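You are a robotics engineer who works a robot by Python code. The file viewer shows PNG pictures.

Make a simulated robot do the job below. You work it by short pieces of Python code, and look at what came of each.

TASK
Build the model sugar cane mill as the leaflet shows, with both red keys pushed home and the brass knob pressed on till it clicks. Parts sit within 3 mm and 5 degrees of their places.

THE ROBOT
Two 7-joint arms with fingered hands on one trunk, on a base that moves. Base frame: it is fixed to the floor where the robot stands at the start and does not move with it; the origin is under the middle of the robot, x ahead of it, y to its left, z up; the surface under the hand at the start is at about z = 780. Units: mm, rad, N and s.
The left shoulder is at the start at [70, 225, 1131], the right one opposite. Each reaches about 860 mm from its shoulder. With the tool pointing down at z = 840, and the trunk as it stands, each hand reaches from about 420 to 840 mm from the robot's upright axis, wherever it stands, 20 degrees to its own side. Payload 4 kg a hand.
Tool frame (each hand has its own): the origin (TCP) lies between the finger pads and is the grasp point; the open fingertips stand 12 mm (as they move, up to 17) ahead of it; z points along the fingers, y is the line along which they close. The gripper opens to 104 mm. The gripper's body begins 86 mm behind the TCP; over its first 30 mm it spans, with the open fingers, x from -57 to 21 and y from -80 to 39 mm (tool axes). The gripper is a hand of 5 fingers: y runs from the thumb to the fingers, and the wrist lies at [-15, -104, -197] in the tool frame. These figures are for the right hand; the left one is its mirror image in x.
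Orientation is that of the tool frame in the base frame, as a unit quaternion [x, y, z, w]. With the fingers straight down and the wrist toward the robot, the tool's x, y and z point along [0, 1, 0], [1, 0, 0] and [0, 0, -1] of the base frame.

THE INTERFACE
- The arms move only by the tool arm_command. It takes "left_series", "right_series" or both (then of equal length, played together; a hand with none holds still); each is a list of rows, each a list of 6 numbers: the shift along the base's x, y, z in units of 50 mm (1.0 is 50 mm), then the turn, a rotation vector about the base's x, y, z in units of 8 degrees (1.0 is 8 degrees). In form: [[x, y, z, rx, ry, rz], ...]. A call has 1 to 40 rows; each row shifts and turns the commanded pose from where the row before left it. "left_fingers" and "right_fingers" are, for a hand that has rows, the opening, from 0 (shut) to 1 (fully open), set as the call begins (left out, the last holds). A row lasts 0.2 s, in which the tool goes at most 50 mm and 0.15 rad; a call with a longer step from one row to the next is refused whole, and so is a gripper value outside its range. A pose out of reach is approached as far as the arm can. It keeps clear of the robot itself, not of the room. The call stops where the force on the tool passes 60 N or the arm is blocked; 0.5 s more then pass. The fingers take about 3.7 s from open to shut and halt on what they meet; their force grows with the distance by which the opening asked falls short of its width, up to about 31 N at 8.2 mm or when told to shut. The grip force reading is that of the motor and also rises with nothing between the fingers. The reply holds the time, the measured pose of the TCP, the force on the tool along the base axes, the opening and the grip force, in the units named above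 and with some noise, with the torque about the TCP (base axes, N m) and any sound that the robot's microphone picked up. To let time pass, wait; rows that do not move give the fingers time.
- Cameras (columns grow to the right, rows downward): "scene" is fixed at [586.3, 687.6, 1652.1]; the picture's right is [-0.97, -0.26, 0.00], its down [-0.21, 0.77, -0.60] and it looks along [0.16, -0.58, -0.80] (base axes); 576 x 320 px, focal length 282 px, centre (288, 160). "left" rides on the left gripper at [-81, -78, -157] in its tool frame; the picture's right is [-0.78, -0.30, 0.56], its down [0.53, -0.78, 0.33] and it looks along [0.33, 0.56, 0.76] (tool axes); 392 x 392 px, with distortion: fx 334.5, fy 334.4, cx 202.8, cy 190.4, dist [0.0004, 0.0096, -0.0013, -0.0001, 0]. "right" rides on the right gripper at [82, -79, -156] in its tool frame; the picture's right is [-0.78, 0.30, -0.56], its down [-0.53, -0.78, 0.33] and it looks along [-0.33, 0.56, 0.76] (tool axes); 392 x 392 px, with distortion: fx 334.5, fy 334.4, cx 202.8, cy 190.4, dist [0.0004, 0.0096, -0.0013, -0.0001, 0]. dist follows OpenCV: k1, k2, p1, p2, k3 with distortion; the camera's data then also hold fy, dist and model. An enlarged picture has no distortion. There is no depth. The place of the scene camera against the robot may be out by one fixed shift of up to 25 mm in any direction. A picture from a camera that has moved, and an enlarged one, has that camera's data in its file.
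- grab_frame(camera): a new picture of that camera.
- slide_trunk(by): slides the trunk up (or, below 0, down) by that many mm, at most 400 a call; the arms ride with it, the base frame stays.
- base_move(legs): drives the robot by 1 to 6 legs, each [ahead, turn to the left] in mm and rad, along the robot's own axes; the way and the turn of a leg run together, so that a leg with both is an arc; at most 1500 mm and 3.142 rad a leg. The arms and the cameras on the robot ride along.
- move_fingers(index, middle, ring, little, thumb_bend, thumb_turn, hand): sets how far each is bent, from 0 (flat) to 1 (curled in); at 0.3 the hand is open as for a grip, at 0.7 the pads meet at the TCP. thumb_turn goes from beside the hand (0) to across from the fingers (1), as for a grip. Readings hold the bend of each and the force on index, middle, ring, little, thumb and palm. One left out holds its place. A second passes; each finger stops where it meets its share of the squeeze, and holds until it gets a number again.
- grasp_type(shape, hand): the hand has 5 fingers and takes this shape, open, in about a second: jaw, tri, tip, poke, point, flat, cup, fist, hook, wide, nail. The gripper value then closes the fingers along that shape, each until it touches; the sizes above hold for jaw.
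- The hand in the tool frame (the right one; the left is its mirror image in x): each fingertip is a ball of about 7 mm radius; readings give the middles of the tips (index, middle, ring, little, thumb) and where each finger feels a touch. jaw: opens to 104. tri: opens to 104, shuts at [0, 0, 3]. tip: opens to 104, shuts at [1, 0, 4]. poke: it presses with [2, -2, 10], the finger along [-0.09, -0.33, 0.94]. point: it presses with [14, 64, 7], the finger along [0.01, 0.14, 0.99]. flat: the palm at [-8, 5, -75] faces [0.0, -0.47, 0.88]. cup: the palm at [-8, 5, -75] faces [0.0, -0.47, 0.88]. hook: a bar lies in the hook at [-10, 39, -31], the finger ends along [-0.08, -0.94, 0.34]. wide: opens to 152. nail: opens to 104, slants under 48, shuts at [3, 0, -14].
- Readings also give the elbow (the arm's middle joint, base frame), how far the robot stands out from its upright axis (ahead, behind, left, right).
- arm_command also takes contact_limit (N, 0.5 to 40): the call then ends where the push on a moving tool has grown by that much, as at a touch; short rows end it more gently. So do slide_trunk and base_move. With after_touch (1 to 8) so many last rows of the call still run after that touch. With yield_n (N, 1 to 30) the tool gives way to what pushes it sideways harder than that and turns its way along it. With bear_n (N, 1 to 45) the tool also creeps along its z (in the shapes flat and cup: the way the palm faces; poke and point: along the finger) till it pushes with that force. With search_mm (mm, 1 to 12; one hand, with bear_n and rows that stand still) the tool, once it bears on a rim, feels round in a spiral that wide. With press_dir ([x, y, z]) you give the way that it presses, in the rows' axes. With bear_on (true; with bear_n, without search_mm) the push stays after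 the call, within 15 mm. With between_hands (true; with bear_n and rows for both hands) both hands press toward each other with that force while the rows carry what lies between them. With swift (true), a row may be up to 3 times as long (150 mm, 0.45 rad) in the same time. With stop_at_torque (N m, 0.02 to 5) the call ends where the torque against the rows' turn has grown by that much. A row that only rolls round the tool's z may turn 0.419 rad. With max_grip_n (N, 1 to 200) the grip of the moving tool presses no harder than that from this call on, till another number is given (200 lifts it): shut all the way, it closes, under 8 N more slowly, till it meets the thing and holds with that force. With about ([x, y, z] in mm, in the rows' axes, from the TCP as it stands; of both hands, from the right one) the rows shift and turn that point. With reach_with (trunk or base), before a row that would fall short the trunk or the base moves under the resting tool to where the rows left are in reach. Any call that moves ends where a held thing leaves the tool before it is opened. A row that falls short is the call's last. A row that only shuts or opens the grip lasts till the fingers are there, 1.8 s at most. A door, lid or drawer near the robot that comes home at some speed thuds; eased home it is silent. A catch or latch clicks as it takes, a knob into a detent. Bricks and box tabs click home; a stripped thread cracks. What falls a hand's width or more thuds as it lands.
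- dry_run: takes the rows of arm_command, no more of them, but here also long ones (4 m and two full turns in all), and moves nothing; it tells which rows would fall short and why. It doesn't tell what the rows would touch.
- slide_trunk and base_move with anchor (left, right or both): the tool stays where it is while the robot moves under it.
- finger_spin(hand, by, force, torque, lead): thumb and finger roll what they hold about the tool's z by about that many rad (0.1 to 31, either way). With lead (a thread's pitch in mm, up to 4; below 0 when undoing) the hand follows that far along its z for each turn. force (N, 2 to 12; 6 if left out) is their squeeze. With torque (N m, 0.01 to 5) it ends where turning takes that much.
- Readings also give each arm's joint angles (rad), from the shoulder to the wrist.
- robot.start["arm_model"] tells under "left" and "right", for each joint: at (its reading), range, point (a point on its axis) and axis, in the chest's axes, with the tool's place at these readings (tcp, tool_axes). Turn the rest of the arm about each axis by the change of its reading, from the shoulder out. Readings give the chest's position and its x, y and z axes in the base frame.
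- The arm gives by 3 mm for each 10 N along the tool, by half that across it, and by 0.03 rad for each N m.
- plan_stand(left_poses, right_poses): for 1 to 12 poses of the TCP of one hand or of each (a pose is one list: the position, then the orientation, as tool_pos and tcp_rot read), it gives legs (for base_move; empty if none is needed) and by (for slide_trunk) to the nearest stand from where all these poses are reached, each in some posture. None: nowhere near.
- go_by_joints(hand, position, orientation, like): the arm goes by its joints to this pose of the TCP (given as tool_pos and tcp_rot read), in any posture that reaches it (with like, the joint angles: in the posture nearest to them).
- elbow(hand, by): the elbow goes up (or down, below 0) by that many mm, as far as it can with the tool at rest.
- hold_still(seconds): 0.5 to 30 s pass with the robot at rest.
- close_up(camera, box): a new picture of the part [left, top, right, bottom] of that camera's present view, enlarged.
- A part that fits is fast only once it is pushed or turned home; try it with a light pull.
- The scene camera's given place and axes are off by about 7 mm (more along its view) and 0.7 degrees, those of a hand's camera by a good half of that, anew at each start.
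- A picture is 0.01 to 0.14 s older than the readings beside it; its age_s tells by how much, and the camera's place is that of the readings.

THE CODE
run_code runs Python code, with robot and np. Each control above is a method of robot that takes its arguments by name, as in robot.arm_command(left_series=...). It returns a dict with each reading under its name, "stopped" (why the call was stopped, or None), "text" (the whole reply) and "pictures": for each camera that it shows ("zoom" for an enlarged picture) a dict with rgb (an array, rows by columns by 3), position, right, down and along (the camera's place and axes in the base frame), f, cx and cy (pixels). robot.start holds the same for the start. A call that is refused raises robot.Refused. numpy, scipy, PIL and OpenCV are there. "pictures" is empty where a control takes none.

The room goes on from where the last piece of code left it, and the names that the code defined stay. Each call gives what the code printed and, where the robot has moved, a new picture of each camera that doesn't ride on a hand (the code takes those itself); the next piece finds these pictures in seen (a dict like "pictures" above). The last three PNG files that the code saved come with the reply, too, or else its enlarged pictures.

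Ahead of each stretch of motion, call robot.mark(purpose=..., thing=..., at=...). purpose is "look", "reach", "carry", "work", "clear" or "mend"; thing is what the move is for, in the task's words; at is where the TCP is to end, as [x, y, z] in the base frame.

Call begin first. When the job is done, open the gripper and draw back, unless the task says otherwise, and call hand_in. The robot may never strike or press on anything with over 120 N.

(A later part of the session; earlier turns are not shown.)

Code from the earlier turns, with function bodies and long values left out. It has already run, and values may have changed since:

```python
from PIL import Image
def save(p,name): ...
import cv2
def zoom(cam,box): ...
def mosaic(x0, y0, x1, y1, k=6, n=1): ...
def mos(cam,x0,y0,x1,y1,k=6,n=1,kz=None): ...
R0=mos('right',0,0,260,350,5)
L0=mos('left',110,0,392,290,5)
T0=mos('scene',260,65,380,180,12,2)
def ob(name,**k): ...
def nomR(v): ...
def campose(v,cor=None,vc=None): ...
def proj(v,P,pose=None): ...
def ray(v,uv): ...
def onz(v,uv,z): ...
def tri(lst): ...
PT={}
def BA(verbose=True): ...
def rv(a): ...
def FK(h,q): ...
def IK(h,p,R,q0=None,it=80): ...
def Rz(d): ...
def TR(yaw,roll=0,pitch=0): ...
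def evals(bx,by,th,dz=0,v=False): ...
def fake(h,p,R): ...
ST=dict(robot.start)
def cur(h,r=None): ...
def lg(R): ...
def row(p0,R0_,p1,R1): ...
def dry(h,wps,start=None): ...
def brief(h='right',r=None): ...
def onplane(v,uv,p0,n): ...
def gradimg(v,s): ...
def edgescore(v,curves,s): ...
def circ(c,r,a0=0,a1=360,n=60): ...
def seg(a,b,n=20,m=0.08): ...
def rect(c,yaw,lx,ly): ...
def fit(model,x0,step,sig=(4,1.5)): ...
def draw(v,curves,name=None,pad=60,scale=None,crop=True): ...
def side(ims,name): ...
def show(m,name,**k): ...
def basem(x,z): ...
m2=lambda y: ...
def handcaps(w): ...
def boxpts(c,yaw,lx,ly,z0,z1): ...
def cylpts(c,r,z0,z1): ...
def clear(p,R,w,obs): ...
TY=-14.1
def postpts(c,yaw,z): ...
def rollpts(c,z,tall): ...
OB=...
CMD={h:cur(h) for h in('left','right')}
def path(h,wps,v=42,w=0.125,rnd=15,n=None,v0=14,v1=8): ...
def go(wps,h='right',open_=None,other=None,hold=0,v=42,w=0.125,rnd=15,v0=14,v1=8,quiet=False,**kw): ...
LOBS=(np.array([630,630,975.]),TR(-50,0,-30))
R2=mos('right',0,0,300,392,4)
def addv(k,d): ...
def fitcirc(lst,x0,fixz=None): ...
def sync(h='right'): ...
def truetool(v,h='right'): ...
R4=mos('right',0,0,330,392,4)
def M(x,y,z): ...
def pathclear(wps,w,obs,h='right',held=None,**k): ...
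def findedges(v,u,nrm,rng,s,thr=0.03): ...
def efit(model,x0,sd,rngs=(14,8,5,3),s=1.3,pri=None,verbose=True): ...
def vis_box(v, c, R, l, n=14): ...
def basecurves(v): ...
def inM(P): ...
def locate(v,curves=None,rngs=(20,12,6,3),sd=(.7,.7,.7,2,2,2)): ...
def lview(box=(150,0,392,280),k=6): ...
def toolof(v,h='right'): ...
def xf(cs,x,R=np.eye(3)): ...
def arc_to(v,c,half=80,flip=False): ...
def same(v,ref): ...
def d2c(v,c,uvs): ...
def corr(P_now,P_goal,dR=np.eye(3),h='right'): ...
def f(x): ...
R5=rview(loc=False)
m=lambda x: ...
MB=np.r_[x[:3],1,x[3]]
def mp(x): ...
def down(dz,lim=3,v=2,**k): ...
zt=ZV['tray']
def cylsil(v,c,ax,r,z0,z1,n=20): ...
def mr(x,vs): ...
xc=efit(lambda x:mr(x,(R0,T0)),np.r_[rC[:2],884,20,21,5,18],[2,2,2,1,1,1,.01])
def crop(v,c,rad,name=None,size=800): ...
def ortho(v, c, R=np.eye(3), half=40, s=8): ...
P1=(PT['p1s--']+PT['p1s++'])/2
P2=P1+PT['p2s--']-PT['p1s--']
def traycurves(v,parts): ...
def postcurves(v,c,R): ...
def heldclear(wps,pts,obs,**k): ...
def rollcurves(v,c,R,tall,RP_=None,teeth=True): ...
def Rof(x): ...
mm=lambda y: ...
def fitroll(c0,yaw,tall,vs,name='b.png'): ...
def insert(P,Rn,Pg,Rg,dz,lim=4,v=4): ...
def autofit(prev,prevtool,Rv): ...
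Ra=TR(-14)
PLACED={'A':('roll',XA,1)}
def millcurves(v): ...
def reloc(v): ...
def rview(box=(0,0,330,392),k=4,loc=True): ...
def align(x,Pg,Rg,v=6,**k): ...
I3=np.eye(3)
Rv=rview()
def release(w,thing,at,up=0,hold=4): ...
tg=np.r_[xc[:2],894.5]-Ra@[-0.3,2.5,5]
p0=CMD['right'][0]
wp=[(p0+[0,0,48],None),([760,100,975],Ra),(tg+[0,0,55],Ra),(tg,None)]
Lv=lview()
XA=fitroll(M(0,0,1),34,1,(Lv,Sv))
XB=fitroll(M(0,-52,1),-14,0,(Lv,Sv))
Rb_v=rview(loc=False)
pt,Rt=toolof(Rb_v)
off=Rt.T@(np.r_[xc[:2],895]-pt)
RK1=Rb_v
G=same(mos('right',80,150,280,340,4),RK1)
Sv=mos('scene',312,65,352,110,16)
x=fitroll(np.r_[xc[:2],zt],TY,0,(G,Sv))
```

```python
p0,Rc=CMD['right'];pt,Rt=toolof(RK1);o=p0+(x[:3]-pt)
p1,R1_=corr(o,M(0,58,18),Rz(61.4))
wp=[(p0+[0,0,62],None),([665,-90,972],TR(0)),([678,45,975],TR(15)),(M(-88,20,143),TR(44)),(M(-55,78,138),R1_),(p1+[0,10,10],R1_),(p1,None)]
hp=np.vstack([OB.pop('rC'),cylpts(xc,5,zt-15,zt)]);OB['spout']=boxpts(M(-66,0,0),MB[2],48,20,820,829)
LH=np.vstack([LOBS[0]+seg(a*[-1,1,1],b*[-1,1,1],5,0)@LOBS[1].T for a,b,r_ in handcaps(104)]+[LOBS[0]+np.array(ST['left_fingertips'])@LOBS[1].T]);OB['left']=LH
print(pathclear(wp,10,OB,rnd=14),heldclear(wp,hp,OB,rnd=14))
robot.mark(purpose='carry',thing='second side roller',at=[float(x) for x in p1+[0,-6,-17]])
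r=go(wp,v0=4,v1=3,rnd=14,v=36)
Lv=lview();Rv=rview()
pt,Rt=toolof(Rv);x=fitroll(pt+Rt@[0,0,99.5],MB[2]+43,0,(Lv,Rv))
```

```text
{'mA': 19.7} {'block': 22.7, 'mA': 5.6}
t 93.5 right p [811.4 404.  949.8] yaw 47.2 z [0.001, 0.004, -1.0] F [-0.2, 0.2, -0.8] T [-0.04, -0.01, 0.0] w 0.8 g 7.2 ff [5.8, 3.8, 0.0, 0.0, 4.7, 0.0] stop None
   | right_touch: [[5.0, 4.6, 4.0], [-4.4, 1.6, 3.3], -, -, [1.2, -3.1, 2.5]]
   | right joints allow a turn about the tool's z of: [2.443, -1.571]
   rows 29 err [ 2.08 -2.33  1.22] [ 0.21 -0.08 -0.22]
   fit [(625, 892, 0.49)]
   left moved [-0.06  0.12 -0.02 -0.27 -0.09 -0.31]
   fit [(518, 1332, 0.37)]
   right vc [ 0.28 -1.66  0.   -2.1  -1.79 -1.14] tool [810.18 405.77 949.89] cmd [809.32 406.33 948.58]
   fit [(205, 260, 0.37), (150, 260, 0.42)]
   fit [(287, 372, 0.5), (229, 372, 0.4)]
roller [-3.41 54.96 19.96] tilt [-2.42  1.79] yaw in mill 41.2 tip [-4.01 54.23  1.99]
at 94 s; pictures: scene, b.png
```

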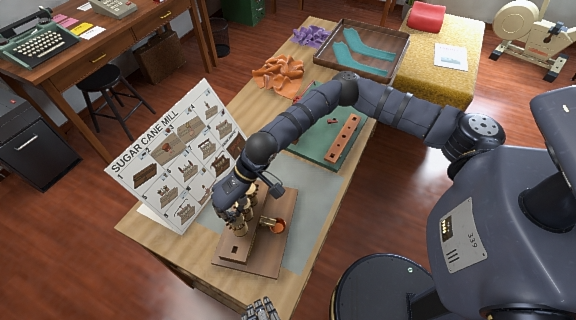

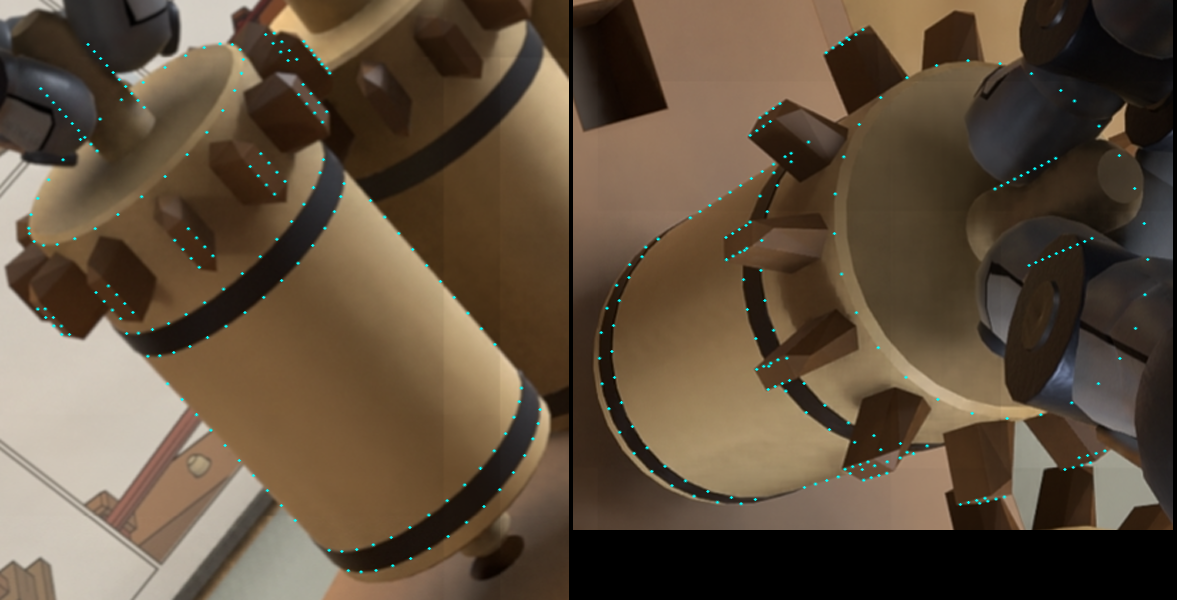

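```python
p1,R1_=corr(x[:3],M(0,52,1),Rz(MB[2]+43.5)@Rof(x).T);print(clear(p1,R1_,2,{'m':OB['mA']}),clear(p1,R1_,24,{'m':OB['mA']}))
align(x,M(0,52.6,17.5),Rz(MB[2]+43.5))
Lv=lview();Rv=rview();x=fitroll(M(0,52.6,17.5),MB[2]+43.5,0,(Lv,Rv))
if np.abs(x[3:5]).max()<1 and np.linalg.norm(inM(x[:3])-[0,52,17.5])<3:
    r=insert(x[:3],I3,M(0,52,16),I3,16.5,lim=4,v=3)
    tl=toolof(Rv);Lv=lview();Rv=rview();x=fitroll(autofit(x[:3],tl,Rv),MB[2]+43.5,0,(Lv,Rv))
```

```text
{'m': 8.3} {'m': 8.3}
   fit [(623, 892, 0.51)]
   left moved [-0.06  0.11 -0.08  0.01  0.01 -0.34]
   fit [(482, 1332, 0.33)]
   right vc [-0.42 -2.63  0.47 -0.7   0.05  0.24] tool [809.84 400.29 947.65] cmd [809.81 399.99 946.19]
   fit [(209, 260, 0.45), (149, 260, 0.42)]
   fit [(283, 372, 0.58), (228, 372, 0.4)]
roller [-1.74 52.43 17.47] tilt [-0.67  0.6 ] yaw in mill 43.5 tip [-1.94 52.23 -0.52]
t 96.4 right p [811.9 398.8 931.1] yaw 49.4 z [0.036, 0.04, -0.999] F [-0.2, -0.3, 0.9] T [0.02, -0.02, -0.02] w 1.7 g 7.1 ff [6.4, 3.5, 0.1, 0.1, 5.5, 0.0] stop None
   | right_touch: [[5.4, 3.9, 2.9], [-4.2, 1.7, 3.6], -, -, [1.1, -3.5, 3.1]]
   | right joints allow a turn about the tool's z of: [2.618, -1.571]
   rows 7 err [ 0.33 -0.84  2.88] [-0.19 -0.36 -0.36]
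   sunk 13.6 of 16.5
   fit [(623, 892, 0.53)]
   left moved [ 0.03 -0.13 -0.1   0.75  0.34  0.19]
   fit [(463, 1332, 0.3)]
   right vc [-0.5  -1.16 -0.22 -0.9  -0.11  1.38] tool [812.09 399.75 931.18] cmd [811.57 399.64 928.22]
   fit [(207, 260, 0.48), (155, 260, 0.41)]
   fit [(282, 372, 0.52), (232, 372, 0.44)]
roller [-0.02 52.27  1.37] tilt [-0.3  1. ] yaw in mill 46.2 tip [ -0.34  52.19 -16.63]
at 96 s; pictures: scene, b.png
```

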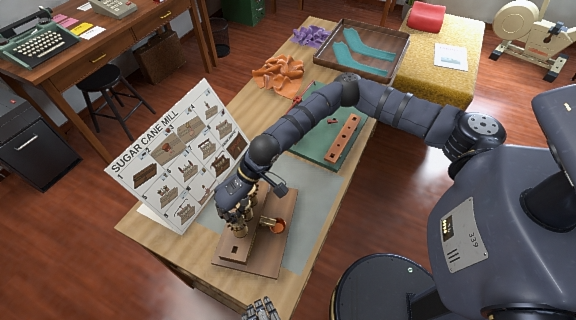

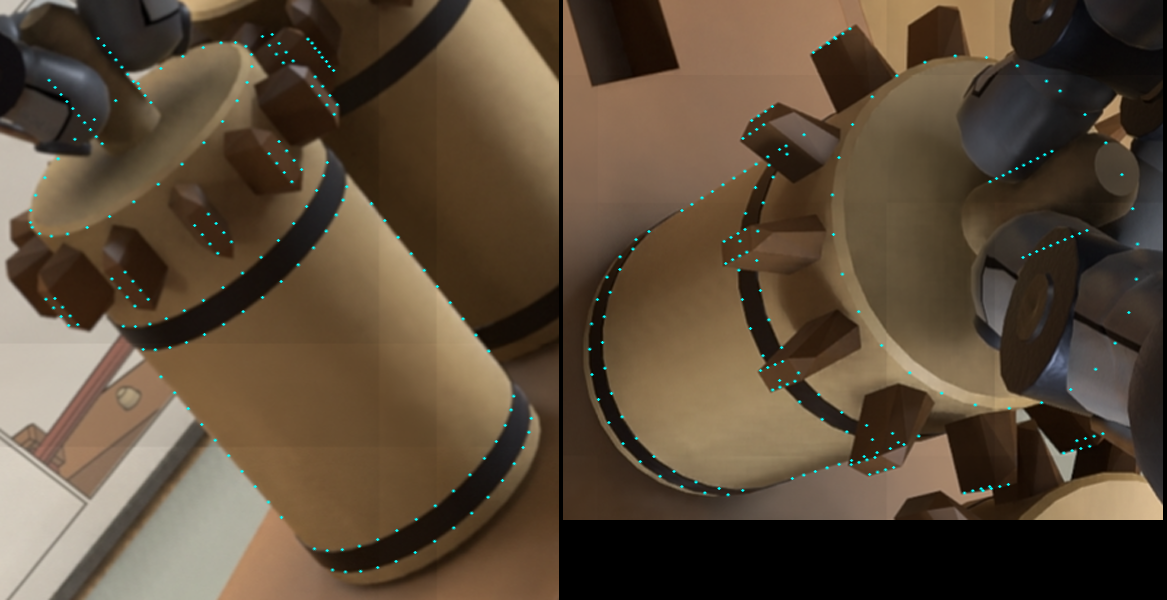

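```python
XC=x;OB['mC']=rollpts(M(0,52,0),829,0)
PP=np.array([26,28,84.5,14,20,113,99.3,106.3,7.])
def postcurves(v,c,R,q=None,bottom=False):
    q=PP if q is None else q;o=R.T@(campose(v)[0]-c);s=np.sign(o[0])
    h=[np.array([s*q[3]/2,a*q[8]/2,z]) for a,z in((-1,q[6]),(1,q[6]),(1,q[7]),(-1,q[7]))]
    return vis_box(v,c+R@[0,0,q[2]/2],R,q[:3],20)+vis_box(v,c+R@[0,0,(86+q[5])/2],R,[q[3],q[4],q[5]-86],14)+[seg(c+R@h[i],c+R@h[(i+1)%4],8) for i in range(4)]
mm=lambda y:[(v,postcurves(v,np.r_[y[9:11],zt],Rz(y[11]),y[:9])) for v in(R0,R2,R4,T0)]
y=efit(mm,np.r_[PP,P2[:2],TY],np.r_[np.ones(9),1,1,1],rngs=(10,6,4,3));print(y);PP=y[:9];XP2=np.r_[y[9:11],zt,0,0,y[11]];show(mm(y),'a.png',pad=20)
mm=lambda y:[(v,postcurves(v,np.r_[y[:2],zt],Rz(y[2]))) for v in(L0,R2,T0)]
y=efit(mm,np.r_[P1[:2],TY],[1,1,1],rngs=(10,6,4,3));print(y);XP1=np.r_[y[:2],zt,0,0,y[2]]
mo={k:OB[k] for k in('mA','mB','mC','left')}
for z in(80,83):
    for ro in(0,-8,-15):print(z,ro,clear(M(0,108,z),TR(2.8,ro),40,mo),clear(M(0,-108,z),TR(2.8,ro),40,mo),clear(XP1[:3]+[0,0,z],TR(TY,ro),44,{'p2':OB['p2']}),clear(XP2[:3]+[0,0,z],TR(TY,ro),44,{'p1':OB['p1']}))
```

```text
fit [(275, 338, 0.41), (256, 338, 0.49), (227, 338, 0.79), (253, 338, 0.5)]
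[ 26.15  28.16  84.37  14.19  20.16 117.21  99.09 107.96   6.45 734.89 -77.4  -14.19]
Traceback (most recent call last):
  File "code60", line 11, in <module>
    y=efit(mm,np.r_[P1[:2],TY],[1,1,1],rngs=(10,6,4,3));print(y);XP1=np.r_[y[:2],zt,0,0,y[2]]
  File "code26", line 23, in efit
    x=least_squares(f,x,x_scale=sd,diff_step=None,max_nfev=25).x
      ~~~~~~~~~~~~~^^^^^^^^^^^^^^^^^^^^^^^^^^^^^^^^^^^^^^^^^^^
  File "code26", line 22, in f
    r=np.concatenate(res(y));return np.r_[np.sign(r)*c*np.sqrt(np.log1p((r/c)**2))/2.5,(y-pri)/sd]
                     ~~~^^^
  File "code26", line 19, in res
    def res(y):return [(((proj(v,np.vstack(cs))-e)*nrm).sum(1))[ok] for (v,cs),(e,nrm,ok) in zip(model(y),D)]
                          ~~~~~~~~~~~~~~~~~~~~~^~
ValueError: operands could not be broadcast together with shapes (298,2) (338,2)
at 96 s; pictures: a.png
```

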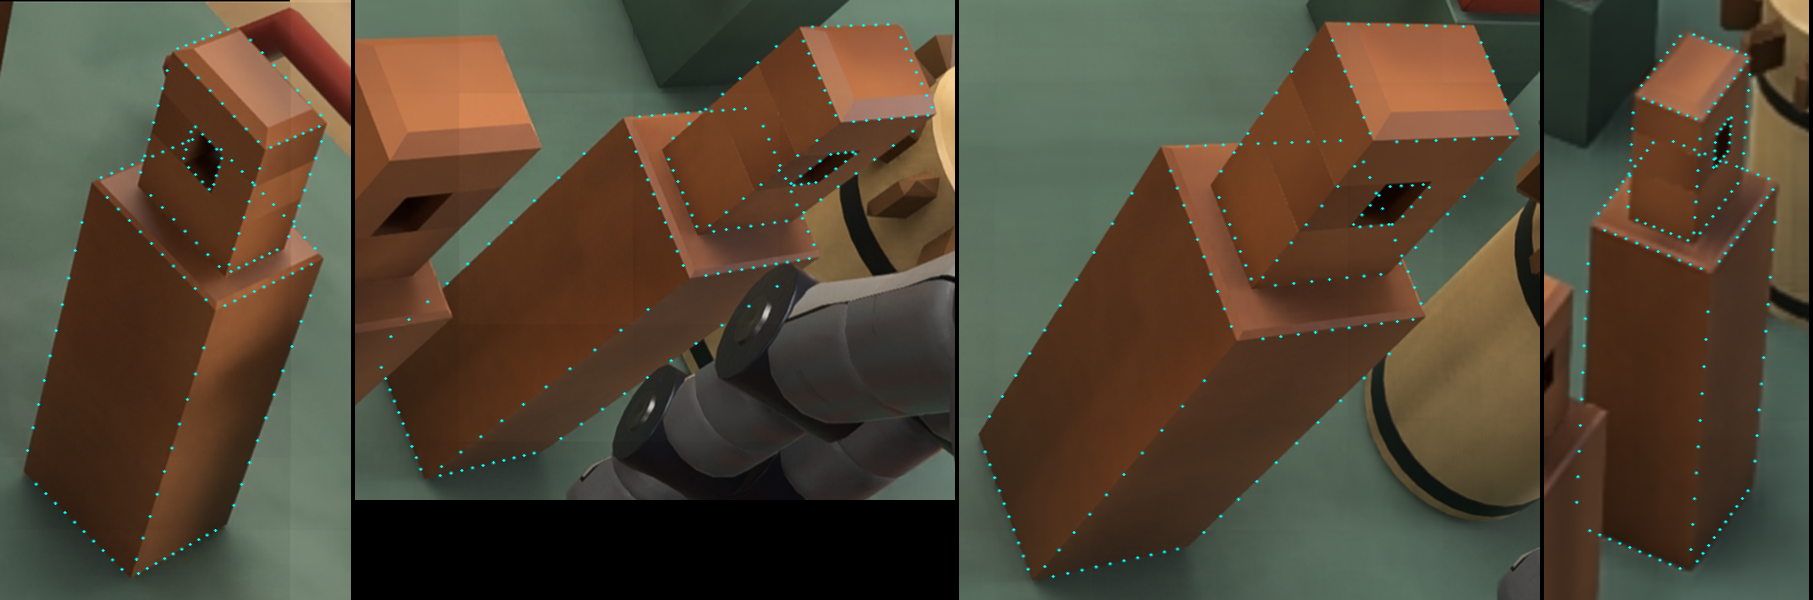

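```python
FZ={'mode':None,'L':[],'i':0}
def frozen(val):
    if FZ['mode']=='rec':FZ['L'].append(val)
    elif FZ['mode']=='play':val=FZ['L'][FZ['i']];FZ['i']+=1
    return val
def vis_box(v,c,R,l,n=14):
    l=np.array(l)/2;o=frozen(R.T@(campose(v)[0]-c)/l);out=[]
    for k in range(3):
        i,j=(k+1)%3,(k+2)%3
        for si in(-1,1):
            for sj in(-1,1):
                if si*o[i]>1 or sj*o[j]>1:
                    a=np.zeros(3);a[i]=si*l[i];a[j]=sj*l[j];b=a.copy();a[k]=-l[k];b[k]=l[k];out.append(seg(c+R@a,c+R@b,n))
    return out
_efit=efit
def efit(model,x0,sd,rngs=(14,8,5,3),s=1.3,pri=None,verbose=True):
    x=np.array(x0,float);pri=x.copy() if pri is None else pri
    for j,rng in enumerate(rngs):
        FZ.update(mode='rec',L=[]);model(x)
        def m(y):FZ.update(mode='play',i=0);return model(y)
        try:x=_efit(m,x,sd,(rng,),s,pri,verbose and j==len(rngs)-1)
        finally:FZ['mode']=None
    return x
y=efit(mm,np.r_[P1[:2],TY],[1,1,1],rngs=(10,6,4,3));print(y);XP1=np.r_[y[:2],zt,0,0,y[2]]
mo={k:OB[k] for k in('mA','mB','mC','left')}
for z in(80,83):
    for ro in(0,-8,-15):print(z,ro,clear(M(0,108,z),TR(2.8,ro),40,mo),clear(M(0,-108,z),TR(2.8,ro),40,mo),clear(XP1[:3]+[0,0,z],TR(TY,ro),44,{'p2':OB['p2']}),clear(XP2[:3]+[0,0,z],TR(TY,ro),44,{'p1':OB['p1']}))
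```

```text
fit [(167, 298, 0.6), (284, 338, 0.42), (280, 338, 0.63)]
[752.1   -9.4  -14.21]
80 0 {'mC': 8.7} {'mB': 17.1} {'p2': 10.9} {}
80 -8 {'mC': 15.8} {'mB': 17.9} {'p2': 18.1} {}
80 -15 {'mC': 15.4} {'mB': 18.7} {'p2': 24.8} {}
83 0 {'mC': 11.1} {'mB': 16.9} {'p2': 11.8} {}
83 -8 {'mC': 15.7} {'mB': 17.5} {'p2': 19.3} {}
83 -15 {'mC': 15.5} {'mB': 18.3} {} {}
at 96 s; pictures: none, as the robot has not moved
```

```python
PIN=np.array([0,-0.5,5.])
Rp=TR(-14.1);tg=XP1[:3]+[0,0,75]-Rp@PIN;p0=CMD['right'][0]
wp=[(p0+[-3,3,80],None),([765,150,1005],TR(5)),(tg+[0,0,75],Rp),(tg,None)]
print(pathclear(wp,30,OB,rnd=12))
release(28,'second side roller',p0+[0,0,80],2)
robot.mark(purpose='reach',thing='first post',at=[float(x) for x in tg])
r=go(wp,rnd=12,v1=5,open_=42)
Lv=lview();Sv=mos('scene',205,165,290,250,9,2);XA=fitroll(M(0,0,1),34,1,(Lv,Sv));XB=fitroll(M(0,-52,1),-14,0,(Lv,Sv));XC=fitroll(M(0,52,1),48,0,(Lv,Sv));PLACED.update(A=('roll',XA,1),B=('roll',XB,0),C=('roll',XC,0))
Rb_v=rview(loc=False)
print(locate(Rb_v,postcurves(Rb_v,XP1[:3],Rof(XP1))+postcurves(Rb_v,XP2[:3],Rof(XP2)),rngs=(22,14,8,4),sd=(1.2,1.2,1.2,2,2,2)))
pt,Rt=toolof(Rb_v);off=Rt.T@(XP1[:3]+[0,0,75]-pt);print(off)
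draw(Rb_v,postcurves(Rb_v,XP1[:3],Rof(XP1)),'a.png',pad=200)
```

```text
{'mA': 9.2, 'mC': 7.5, 'p1': -0.6, 'p2': 11.0}
t 101.5 right p [753.6 -13.  881.8] yaw -14.1 z [0.003, -0.0, -1.0] F [0.2, 0.3, -0.5] T [-0.03, 0.03, 0.01] w 39.5 g 0.0 ff [0.0, 0.0, 0.0, 0.1, 0.0, 0.0] stop None
   | right joints allow a turn about the tool's z of: [2.269, -3.491]
   rows 17 err [ 1.02 -3.48  0.55] [-0.02 -0.16  0.04]
   fit [(626, 892, 0.46)]
   left moved [-0.   -0.06  0.17 -0.35 -0.23  0.39]
   fit [(179, 260, 0.4), (160, 260, 0.31)]
   fit [(234, 372, 0.48), (224, 372, 0.32)]
roller [ 0.15 -0.15  1.08] tilt [-0.2   0.05] yaw in mill 31.0 tip [  0.14  -0.22 -16.92]
   fit [(173, 260, 0.38), (156, 260, 0.32)]
   fit [(223, 372, 0.45), (194, 372, 0.37)]
roller [  0.39 -51.67   1.11] tilt [-0.06  0.08] yaw in mill -16.0 tip [  0.36 -51.69 -16.89]
   fit [(234, 260, 0.31), (210, 260, 0.25)]
   fit [(313, 372, 0.35), (276, 372, 0.28)]
roller [ 0.04 52.2   1.07] tilt [-0.12  0.07] yaw in mill 46.2 tip [  0.01  52.16 -16.93]
   fit [(315, 676, 0.26)]
[-0.5  -1.18 -0.38  1.45 -0.41 -0.15]
[ 1.91 -2.1   6.18]
at 102 s; pictures: scene, b.png, a.png
```

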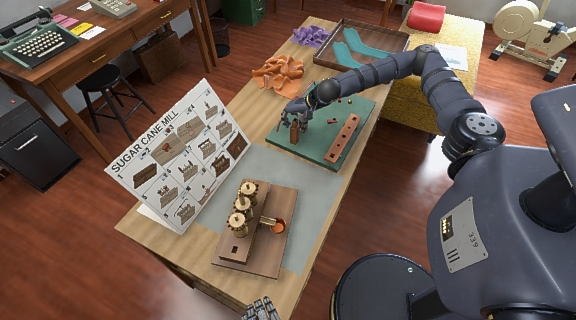

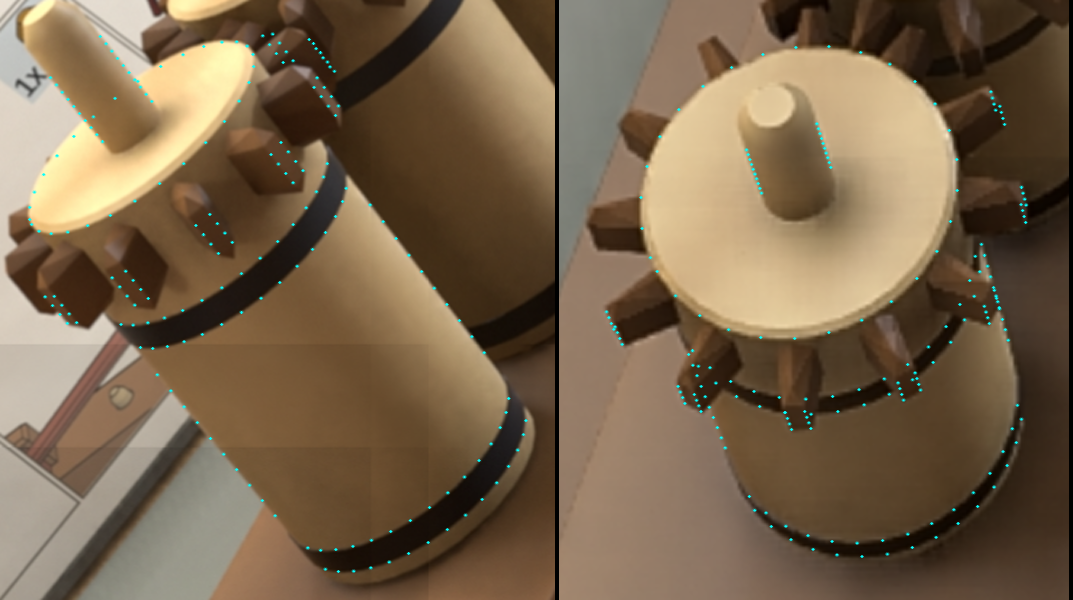

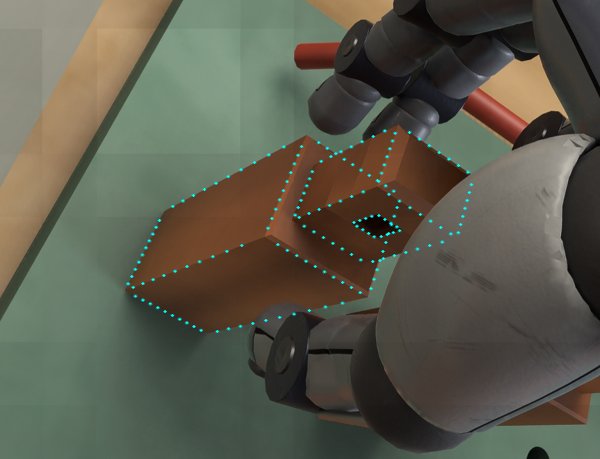

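```python
e=Rt@(off-PIN);e[2]=0
r=go([(tg+0.8*e,None)],open_=17,max_grip_n=7.9,hold=7);print(ST['right_fingertips'])
def fitpost(c0,yaw,vs,name='b.png',mill=True):
    m=lambda x:[(v,postcurves(v,x[:3],Rof(x))) for v in vs]
    x=efit(m,np.r_[c0,0,0,yaw],[3,3,3,3,3,3],rngs=(25,18,12,8,5,3));show(m(x),name,pad=60)
    if mill:print('post',inM(x[:3]),'tilt',x[3:5],'yaw in mill',round(x[5]-MB[2],1),'tip',inM(x[:3]-18*Rof(x)[:,2]))
    return x
ff=ST['right_finger forces']
if min(ff[0],ff[1])>1 and ff[4]>4:
    p0,Rc=CMD['right'];o=p0+Rc@[0,-0.7,81]
    p1,R1_=corr(o,M(0,-110,23),Rz(MB[2]-XP1[5]))
    wp=[(p0+[0,0,62],None),(p1+[-3,-20,18],R1_),(p1,None)]
    hp=np.vstack([OB.pop('p1'),boxpts(XP1,TY,14,20,zt-20,zt)]);print(pathclear(wp,26,OB,rnd=12),heldclear(wp,hp,OB,rnd=12))
    robot.mark(purpose='carry',thing='first post',at=[float(x) for x in p1+[0,2,-23]])
    r=go(wp,v0=3,v1=3,rnd=12,v=36)
    Lv=lview();Rv=rview();Sv=mos('scene',225,155,295,215,9,2)
    pt,Rt=toolof(Rv);x=fitpost(pt+Rt@[0,-1,81],MB[2],(Lv,Rv,Sv))
```

```text
t 103.5 right p [752.4 -10.2 882.8] yaw -14.1 z [0.003, -0.0, -1.0] F [0.3, -0.3, -0.1] T [0.0, -0.01, -0.02] w 22.6 g 7.7 ff [4.1, 3.2, 0.1, 0.0, 7.4, 0.0] stop None
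   | right_mean force: [0.01, -0.06, 0.08]
   | right_touch: [[9.1, 12.7, 3.4], [-7.4, 13.0, 4.0], -, -, [-0.3, -12.9, 3.2]]
   | right joints allow a turn about the tool's z of: [2.269, -3.491]
   rows 1 err [ 0.68 -2.47  1.55] [-0.02 -0.16  0.04]
[[8.6, 18.4, 4.5], [-8.1, 18.9, 3.7], [-25.3, -5.2, -65.0], [-36.8, -5.9, -70.3], [0.1, -18.7, 3.4]]
{'p2': 13.6, 'mB': 23.4} {'block': 12.3, 'mB': 15.8}
t 106.6 right p [819.2 238.5 937.4] yaw 2.5 z [0.004, 0.004, -1.0] F [0.1, -0.1, -1.5] T [0.02, -0.01, 0.02] w 22.6 g 7.8 ff [4.0, 3.3, 0.0, 0.0, 7.3, 0.0] stop None
   | right_touch: [[9.8, 12.2, 4.2], [-8.1, 13.4, 4.8], -, -, [-0.1, -13.0, 3.3]]
   | right joints allow a turn about the tool's z of: [2.618, -2.618]
   rows 13 err [ 0.35 -0.07  2.71] [ 0.25 -0.24 -0.36]
   fit [(603, 892, 0.48)]
   left moved [ 0.09  0.11 -0.03 -0.34  0.34 -0.42]
   fit [(410, 1592, 0.48)]
   right vc [-0.37 -1.29 -0.74  0.67 -1.   -0.99] tool [819.55 238.68 937.59] cmd [818.85 238.57 934.69]
   fit [(203, 338, 0.53), (222, 338, 0.38), (219, 338, 0.69)]
post [  -0.72 -109.55   27.76] tilt [-0.15  1.26] yaw in mill -0.2 tip [  -1.12 -109.58    9.76]
at 107 s; pictures: scene, b.png
```

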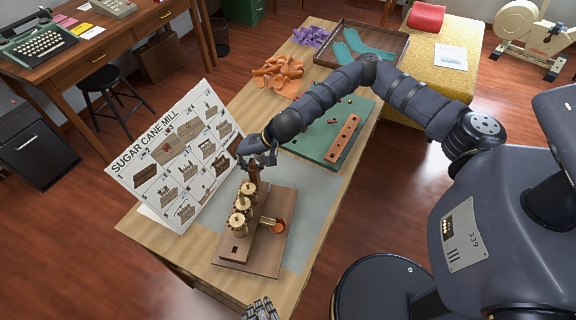

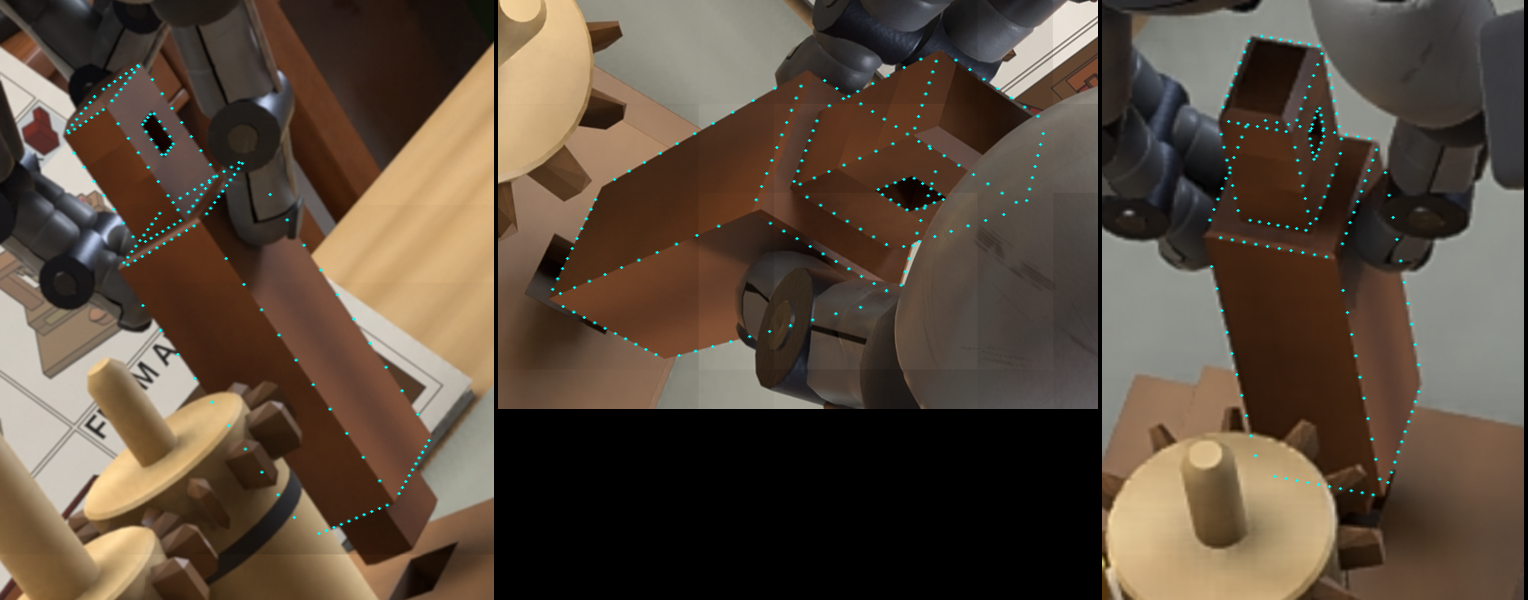

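```python
align(x,M(0,-108,21),Rz(MB[2]))
Lv=lview();Rv=rview();x=fitpost(M(0,-108,21),MB[2],(Lv,Rv))
if np.abs(x[3:5]).max()<1.1 and np.linalg.norm(inM(x[:3])-[0,-108,21])<3:
    r=insert(x[:3]-18*Rof(x)[:,2],I3,M(0,-108,1.5),I3,21,lim=5,v=3)
    tl=toolof(Rv);Lv=lview();Rv=rview();x=fitpost(autofit(x[:3],tl,Rv),MB[2],(Lv,Rv))
```

```text
fit [(576, 892, 0.47)]
   left moved [-0.1  -0.03  0.08  0.06 -0.32  0.16]
   fit [(407, 1592, 0.58)]
   right vc [ 1.02 -0.88 -0.59 -2.36  0.85 -0.38] tool [818.66 239.32 929.78] cmd [817.83 239.95 927.95]
   fit [(205, 338, 0.51), (211, 338, 0.39)]
post [  -0.04 -108.95   20.36] tilt [-0.25 -0.01] yaw in mill -0.2 tip [  -0.04 -109.03    2.36]
t 109.3 right p [818.  239.5 910.6] yaw 2.6 z [0.027, 0.005, -1.0] F [-1.9, 0.6, 3.6] T [0.01, 0.04, 0.01] w 22.6 g 7.5 ff [4.1, 3.2, 0.1, 0.0, 7.9, 0.0] stop None
   | right_touch: [[9.3, 12.7, 4.2], [-7.9, 13.1, 3.5], -, -, [0.0, -12.5, 3.4]]
   | right joints allow a turn about the tool's z of: [2.443, -2.793]
   rows 8 err [ 0.18 -1.48  4.51] [ 0.13 -0.28 -0.47]
   sunk 16.5 of 21
   fit [(529, 892, 0.53)]
   left moved [-0.02 -0.01 -0.23  0.72  0.14  0.05]
   fit [(363, 1592, 0.57)]
   right vc [ 0.7  -1.45 -0.67 -1.06 -0.12 -0.51] tool [818.6  240.21 910.34] cmd [817.82 240.98 906.09]
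   fit [(193, 338, 0.48), (213, 338, 0.3)]
post [   0.   -107.9     0.91] tilt [0.02 0.06] yaw in mill -0.2 tip [  -0.02 -107.9   -17.09]
at 109 s; pictures: scene, b.png
```

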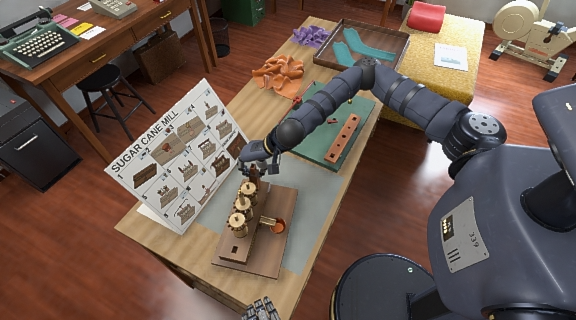

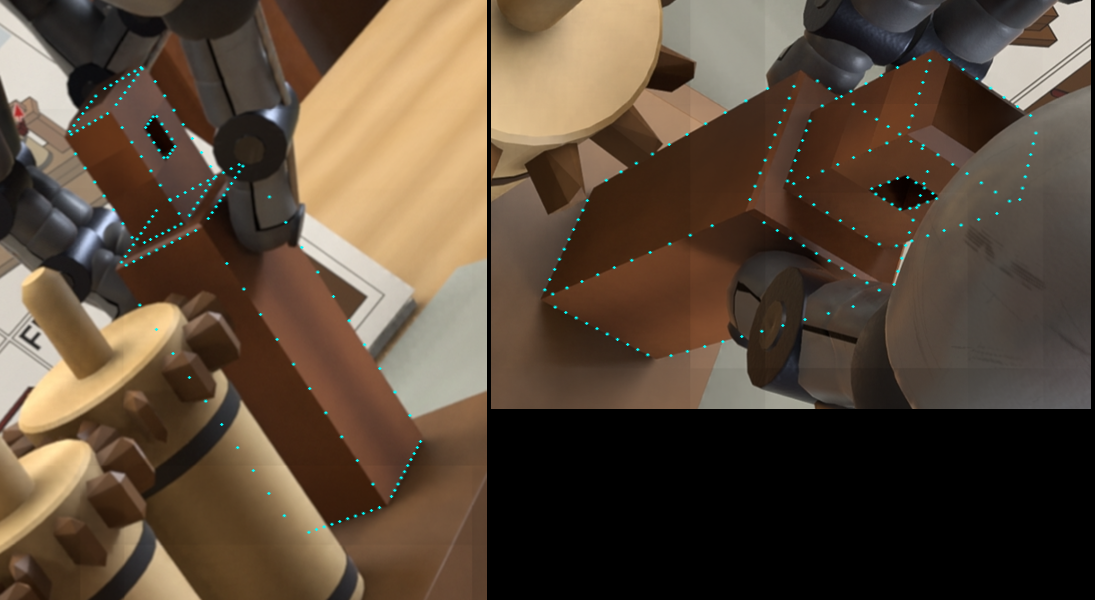

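```python
PLACED['P1']=('post',x,0);OB['mP1']=postpts(M(0,-108,0),MB[2],833)
tg=XP2[:3]+[0,0,74.5]-Rp@PIN+[-0.7,1.5,0];p0=CMD['right'][0]
wp=[(p0+[0,0,78],None),(tg+[0,0,85],Rp),(tg,None)]
print(pathclear(wp,42,OB,rnd=12))
release(42,'first post',p0+[0,0,78])
robot.mark(purpose='reach',thing='second post',at=[float(x) for x in tg])
r=go(wp,rnd=12,v1=5)
Rb_v=rview(loc=False);RK2=Rb_v
print(locate(Rb_v,postcurves(Rb_v,XP2[:3],Rof(XP2)),rngs=(22,14,8,4),sd=(1.2,1.2,1.2,2,2,2)))
pt,Rt=toolof(Rb_v);off=Rt.T@(XP2[:3]+[0,0,75]-pt);print(off)
draw(Rb_v,postcurves(Rb_v,XP2[:3],Rof(XP2)),'a.png',crop=False,scale=.5)
Lv=lview();Sv=mos('scene',205,160,290,250,9,2);x=fitpost(M(0,-108,1),MB[2],(Lv,Sv));PLACED['P1']=('post',x,0)
```

```text
{'mB': 17.0, 'mP1': 4.7, 'p2': 4.0}
t 114.3 right p [734.6 -77.6 883.4] yaw -14.1 z [-0.002, -0.004, -1.0] F [0.0, 0.4, 0.3] T [-0.01, -0.01, 0.02] w 41.3 g 0.0 ff [0.0, 0.1, 0.1, 0.0, 0.0, 0.1] stop None
   | right joints allow a turn about the tool's z of: [2.443, -3.316]
   rows 15 err [-0.07 -1.58  2.65] [-0.23  0.11 -0.03]
   fit [(243, 338, 0.18)]
[-0.38 -0.46 -0.3   0.44  0.76 -0.05]
[ 0.13 -0.2   6.1 ]
   fit [(528, 892, 0.46)]
   left moved [ 0.04  0.02  0.13 -0.42 -0.23  0.11]
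   fit [(214, 338, 0.28), (261, 338, 0.4)]
post [  -0.14 -107.32    1.13] tilt [0.09 0.1 ] yaw in mill 0.2 tip [  -0.17 -107.29  -16.87]
at 114 s; pictures: scene, a.png, b.png
```

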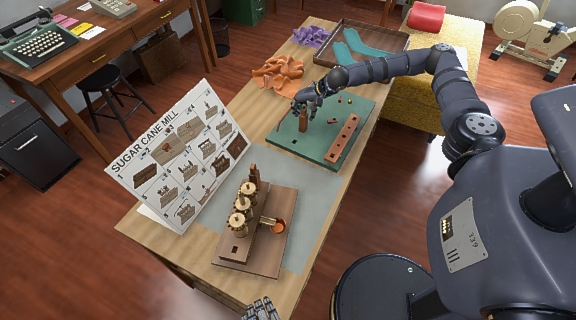

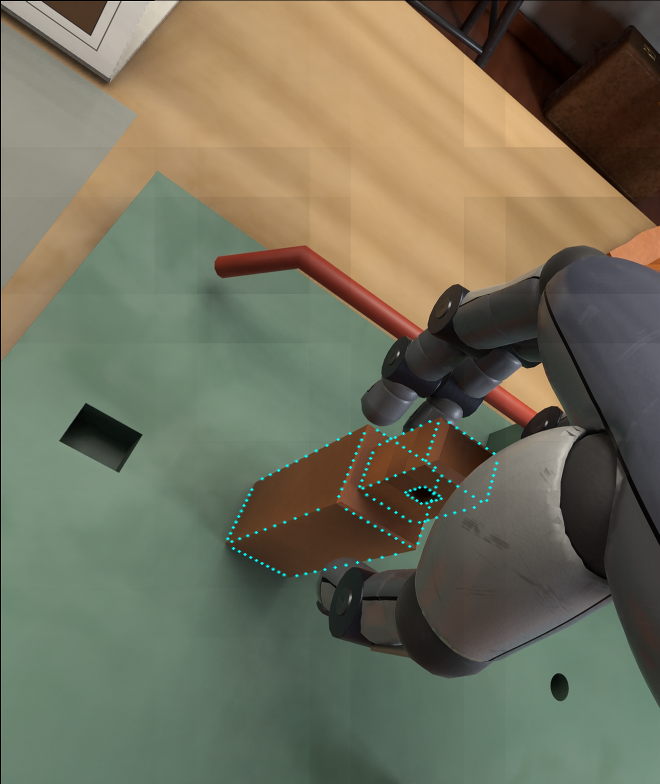

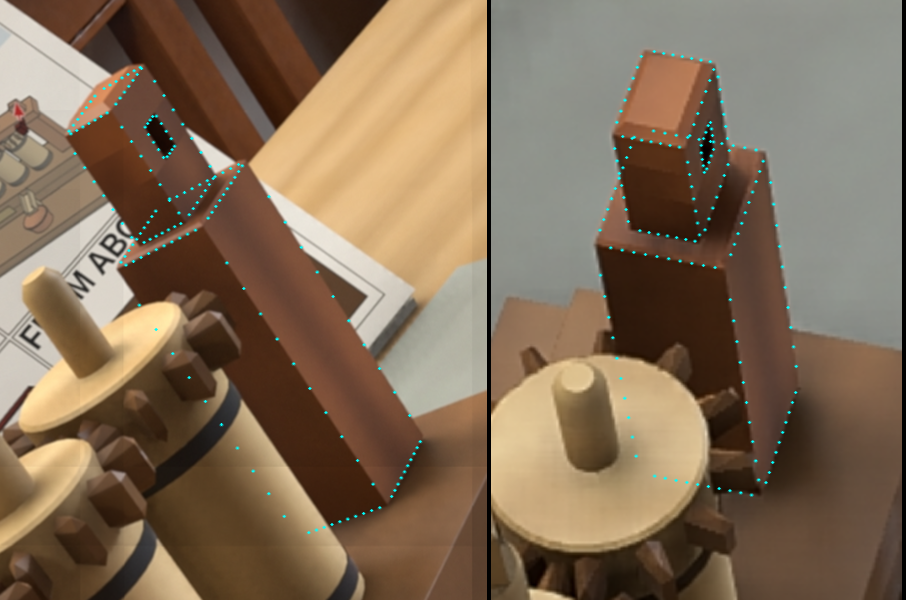

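```python
OB['left']=np.vstack([LH+d_ for d_ in([0,-14,0],[0,0,14],[14,0,0],[-14,0,0])])
r=go([(tg,None)],open_=17,max_grip_n=7.9,hold=1)
ff=ST['right_finger forces'];assert min(ff[0],ff[1])>1 and ff[4]>4
p0,Rc=CMD['right'];o=p0+Rc@[0,-2,80]
p1,R1_=corr(o,M(0,108.5,21),rv(np.radians([0,-1,0]))@Rz(MB[2]-XP2[5]))
wp=[(p0+[0,0,62],None),(M(-85,-110,118),TR(-3)),(M(-80,75,120),R1_),(p1+[-15,22,14],R1_),(p1,None)]
hp=np.vstack([OB.pop('p2'),boxpts(XP2,TY,14,20,zt-18,zt)]);c1,c2=pathclear(wp,26,OB,rnd=14),heldclear(wp,hp,OB,rnd=14);print(c1,c2)
assert min(c1.values())>8
robot.mark(purpose='carry',thing='second post',at=[float(x) for x in p1+[0,0,-20]])
r=go(wp,v0=3,v1=3,rnd=14,v=36)
Lv=lview();Rv=rview()
pt,Rt=toolof(Rv);x=fitpost(pt+Rt@[0,-2,80],MB[2],(Lv,Rv))
```

```text
t 116.0 right p [734.6 -77.5 883.5] yaw -14.1 z [-0.002, -0.004, -1.0] F [0.2, -1.0, -0.2] T [0.0, -0.01, -0.02] w 22.1 g 7.4 ff [3.7, 2.6, 0.0, 0.0, 6.3, 0.0] stop None
   | right_mean force: [0.06, 0.14, 0.05]
   | right_touch: [[7.7, 13.0, 4.3], [-8.3, 13.3, 3.2], -, -, [0.0, -13.0, 3.0]]
   | right joints allow a turn about the tool's z of: [2.443, -3.316]
   rows 1 err [-0.07 -1.48  2.75] [-0.23  0.11 -0.03]
{'mA': 20.2, 'mC': 20.8} {'spout': 23.3, 'block': 13.7, 'mC': 11.7}
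t 121.1 right p [807.  455.  934.2] yaw 2.6 z [0.02, 0.0, -1.0] F [0.1, 0.6, -0.7] T [0.01, 0.0, 0.01] w 23.5 g 7.8 ff [3.3, 2.7, 0.1, 0.0, 6.2, 0.0] stop None
   | right_touch: [[8.4, 12.5, 3.8], [-9.4, 13.2, 3.4], -, -, [-0.7, -13.0, 1.1]]
   | right joints allow a turn about the tool's z of: [1.396, -2.094]
   rows 23 err [-1.23 -1.88  2.48] [ 0.03 -0.13 -0.26]
   fit [(501, 892, 0.48)]
   left moved [-0.    0.03  0.02  0.05 -0.14 -0.16]
   fit [(657, 2010, 0.47)]
   right vc [ 0.66 -0.46  0.26 -1.49 -0.82  0.8 ] tool [808.78 456.45 934.1 ] cmd [808.23 456.88 931.72]
   fit [(209, 338, 0.51), (213, 338, 0.43)]
post [ -0.59 107.25  23.33] tilt [-0.42  0.26] yaw in mill 1.5 tip [ -0.67 107.12   5.34]
at 121 s; pictures: scene, b.png
```

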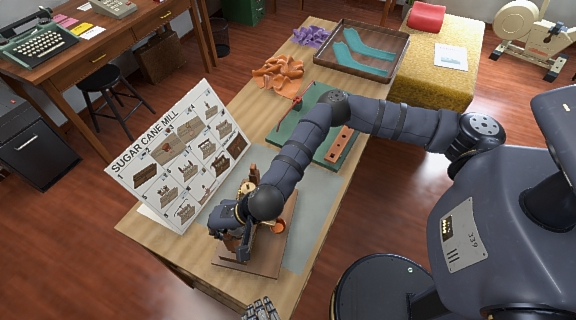

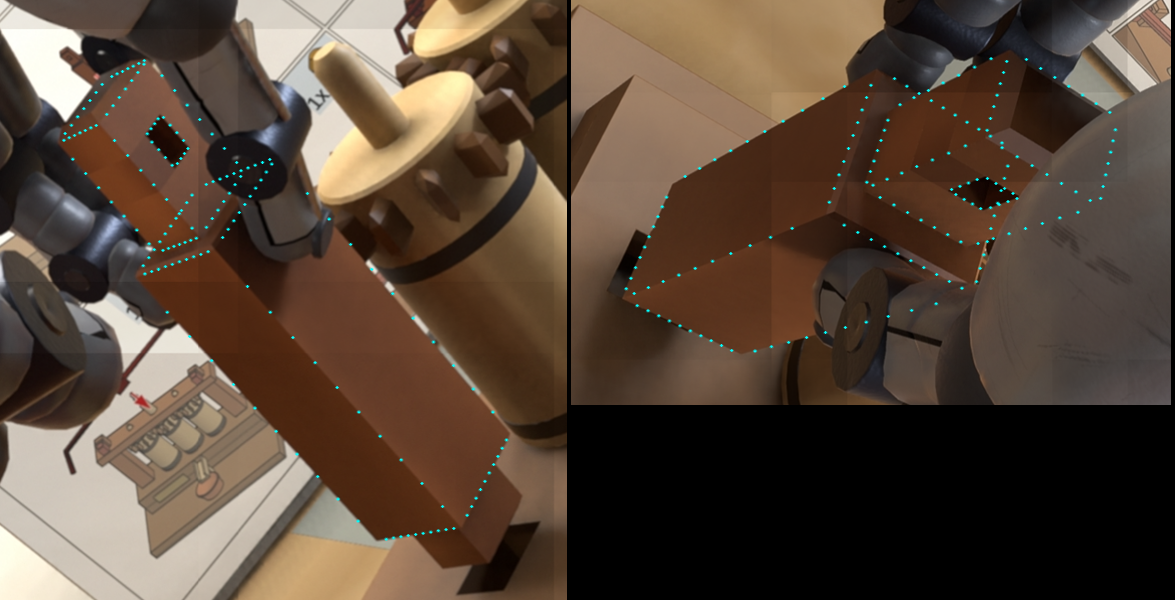

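```python
r=insert(x[:3]-18*Rof(x)[:,2],Rz(1.4),M(0,108.2,2.5),I3,21,lim=5,v=3)
tl=toolof(Rv);Lv=lview();Rv=rview();x=fitpost(autofit(x[:3],tl,Rv),MB[2],(Lv,Rv));PLACED['P2']=('post',x,0);OB['mP2']=postpts(M(0,108,0),MB[2],833)
BP=np.array([44,264,14,8.6,5.6,15.3,21.3])
def beamcurves(v,c,R,q=None):
    q=BP if q is None else q
    L_=[circ([0,0,0],q[3],n=30)]+[circ([0,k*52,0],q[4],n=24) for k in(-1,1)]+rect([0,108,0],0,q[5],q[6])+rect([0,-108,0],0,q[5],q[6])
    return [c+p@R.T for p in L_]+vis_box(v,c-R[:,2]*q[2]/2,R,[q[0],q[1],q[2]-1],40)
T5=mos('scene',310,100,380,180,9,2)
BEAM=np.mean([PT[k] for k in PT if k.startswith('bh')],0)
mm=lambda y:[(v,beamcurves(v,y[:3],Rof(y),y[6:])) for v in(R5,T5,R0,L0)]
y=efit(mm,np.r_[BEAM,0,0,TY,BP],np.r_[1,1,1,.3,.3,1,np.ones(7)],rngs=(8,5,3));print(y);XBM=y[:6];BP=y[6:];show(mm(y)[:2],'a.png',pad=20)
```

```text
t 123.2 right p [808.9 455.8 912.3] yaw 1.3 z [0.021, 0.002, -1.0] F [0.3, -0.8, 2.3] T [-0.02, -0.03, -0.01] w 23.8 g 7.5 ff [4.1, 2.9, 0.0, 0.1, 6.7, 0.1] stop None
   | right_touch: [[7.2, 12.1, 4.6], [-9.2, 12.9, 2.7], -, -, [0.5, -13.0, 2.1]]
   | right joints allow a turn about the tool's z of: [1.396, -2.094]
   rows 9 err [ 0.02 -2.16  4.42] [ 0.12 -0.21 -0.16]
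   sunk 16.6 of 21
   fit [(461, 892, 0.5)]
   left moved [ 0.01 -0.01 -0.04  0.13  0.15  0.13]
   fit [(526, 2010, 0.51)]
   right vc [-0.45 -0.65  0.13 -1.04 -0.62  0.8 ] tool [809.08 456.72 911.35] cmd [808.88 457.96 907.88]
   fit [(186, 338, 0.48), (209, 338, 0.35)]
post [  0.06 108.02   1.19] tilt [-0.17 -0.27] yaw in mill -1.1 tip [  0.14 107.97 -16.81]
   fit [(446, 598, 0.35), (377, 598, 0.36), (199, 598, 0.59), (168, 518, 0.35)]
[571.37 -65.36 826.25   0.26   0.06 -14.17  43.94 264.08  14.48   8.68   5.68  15.34  21.06]
at 123 s; pictures: scene, b.png, a.png
```

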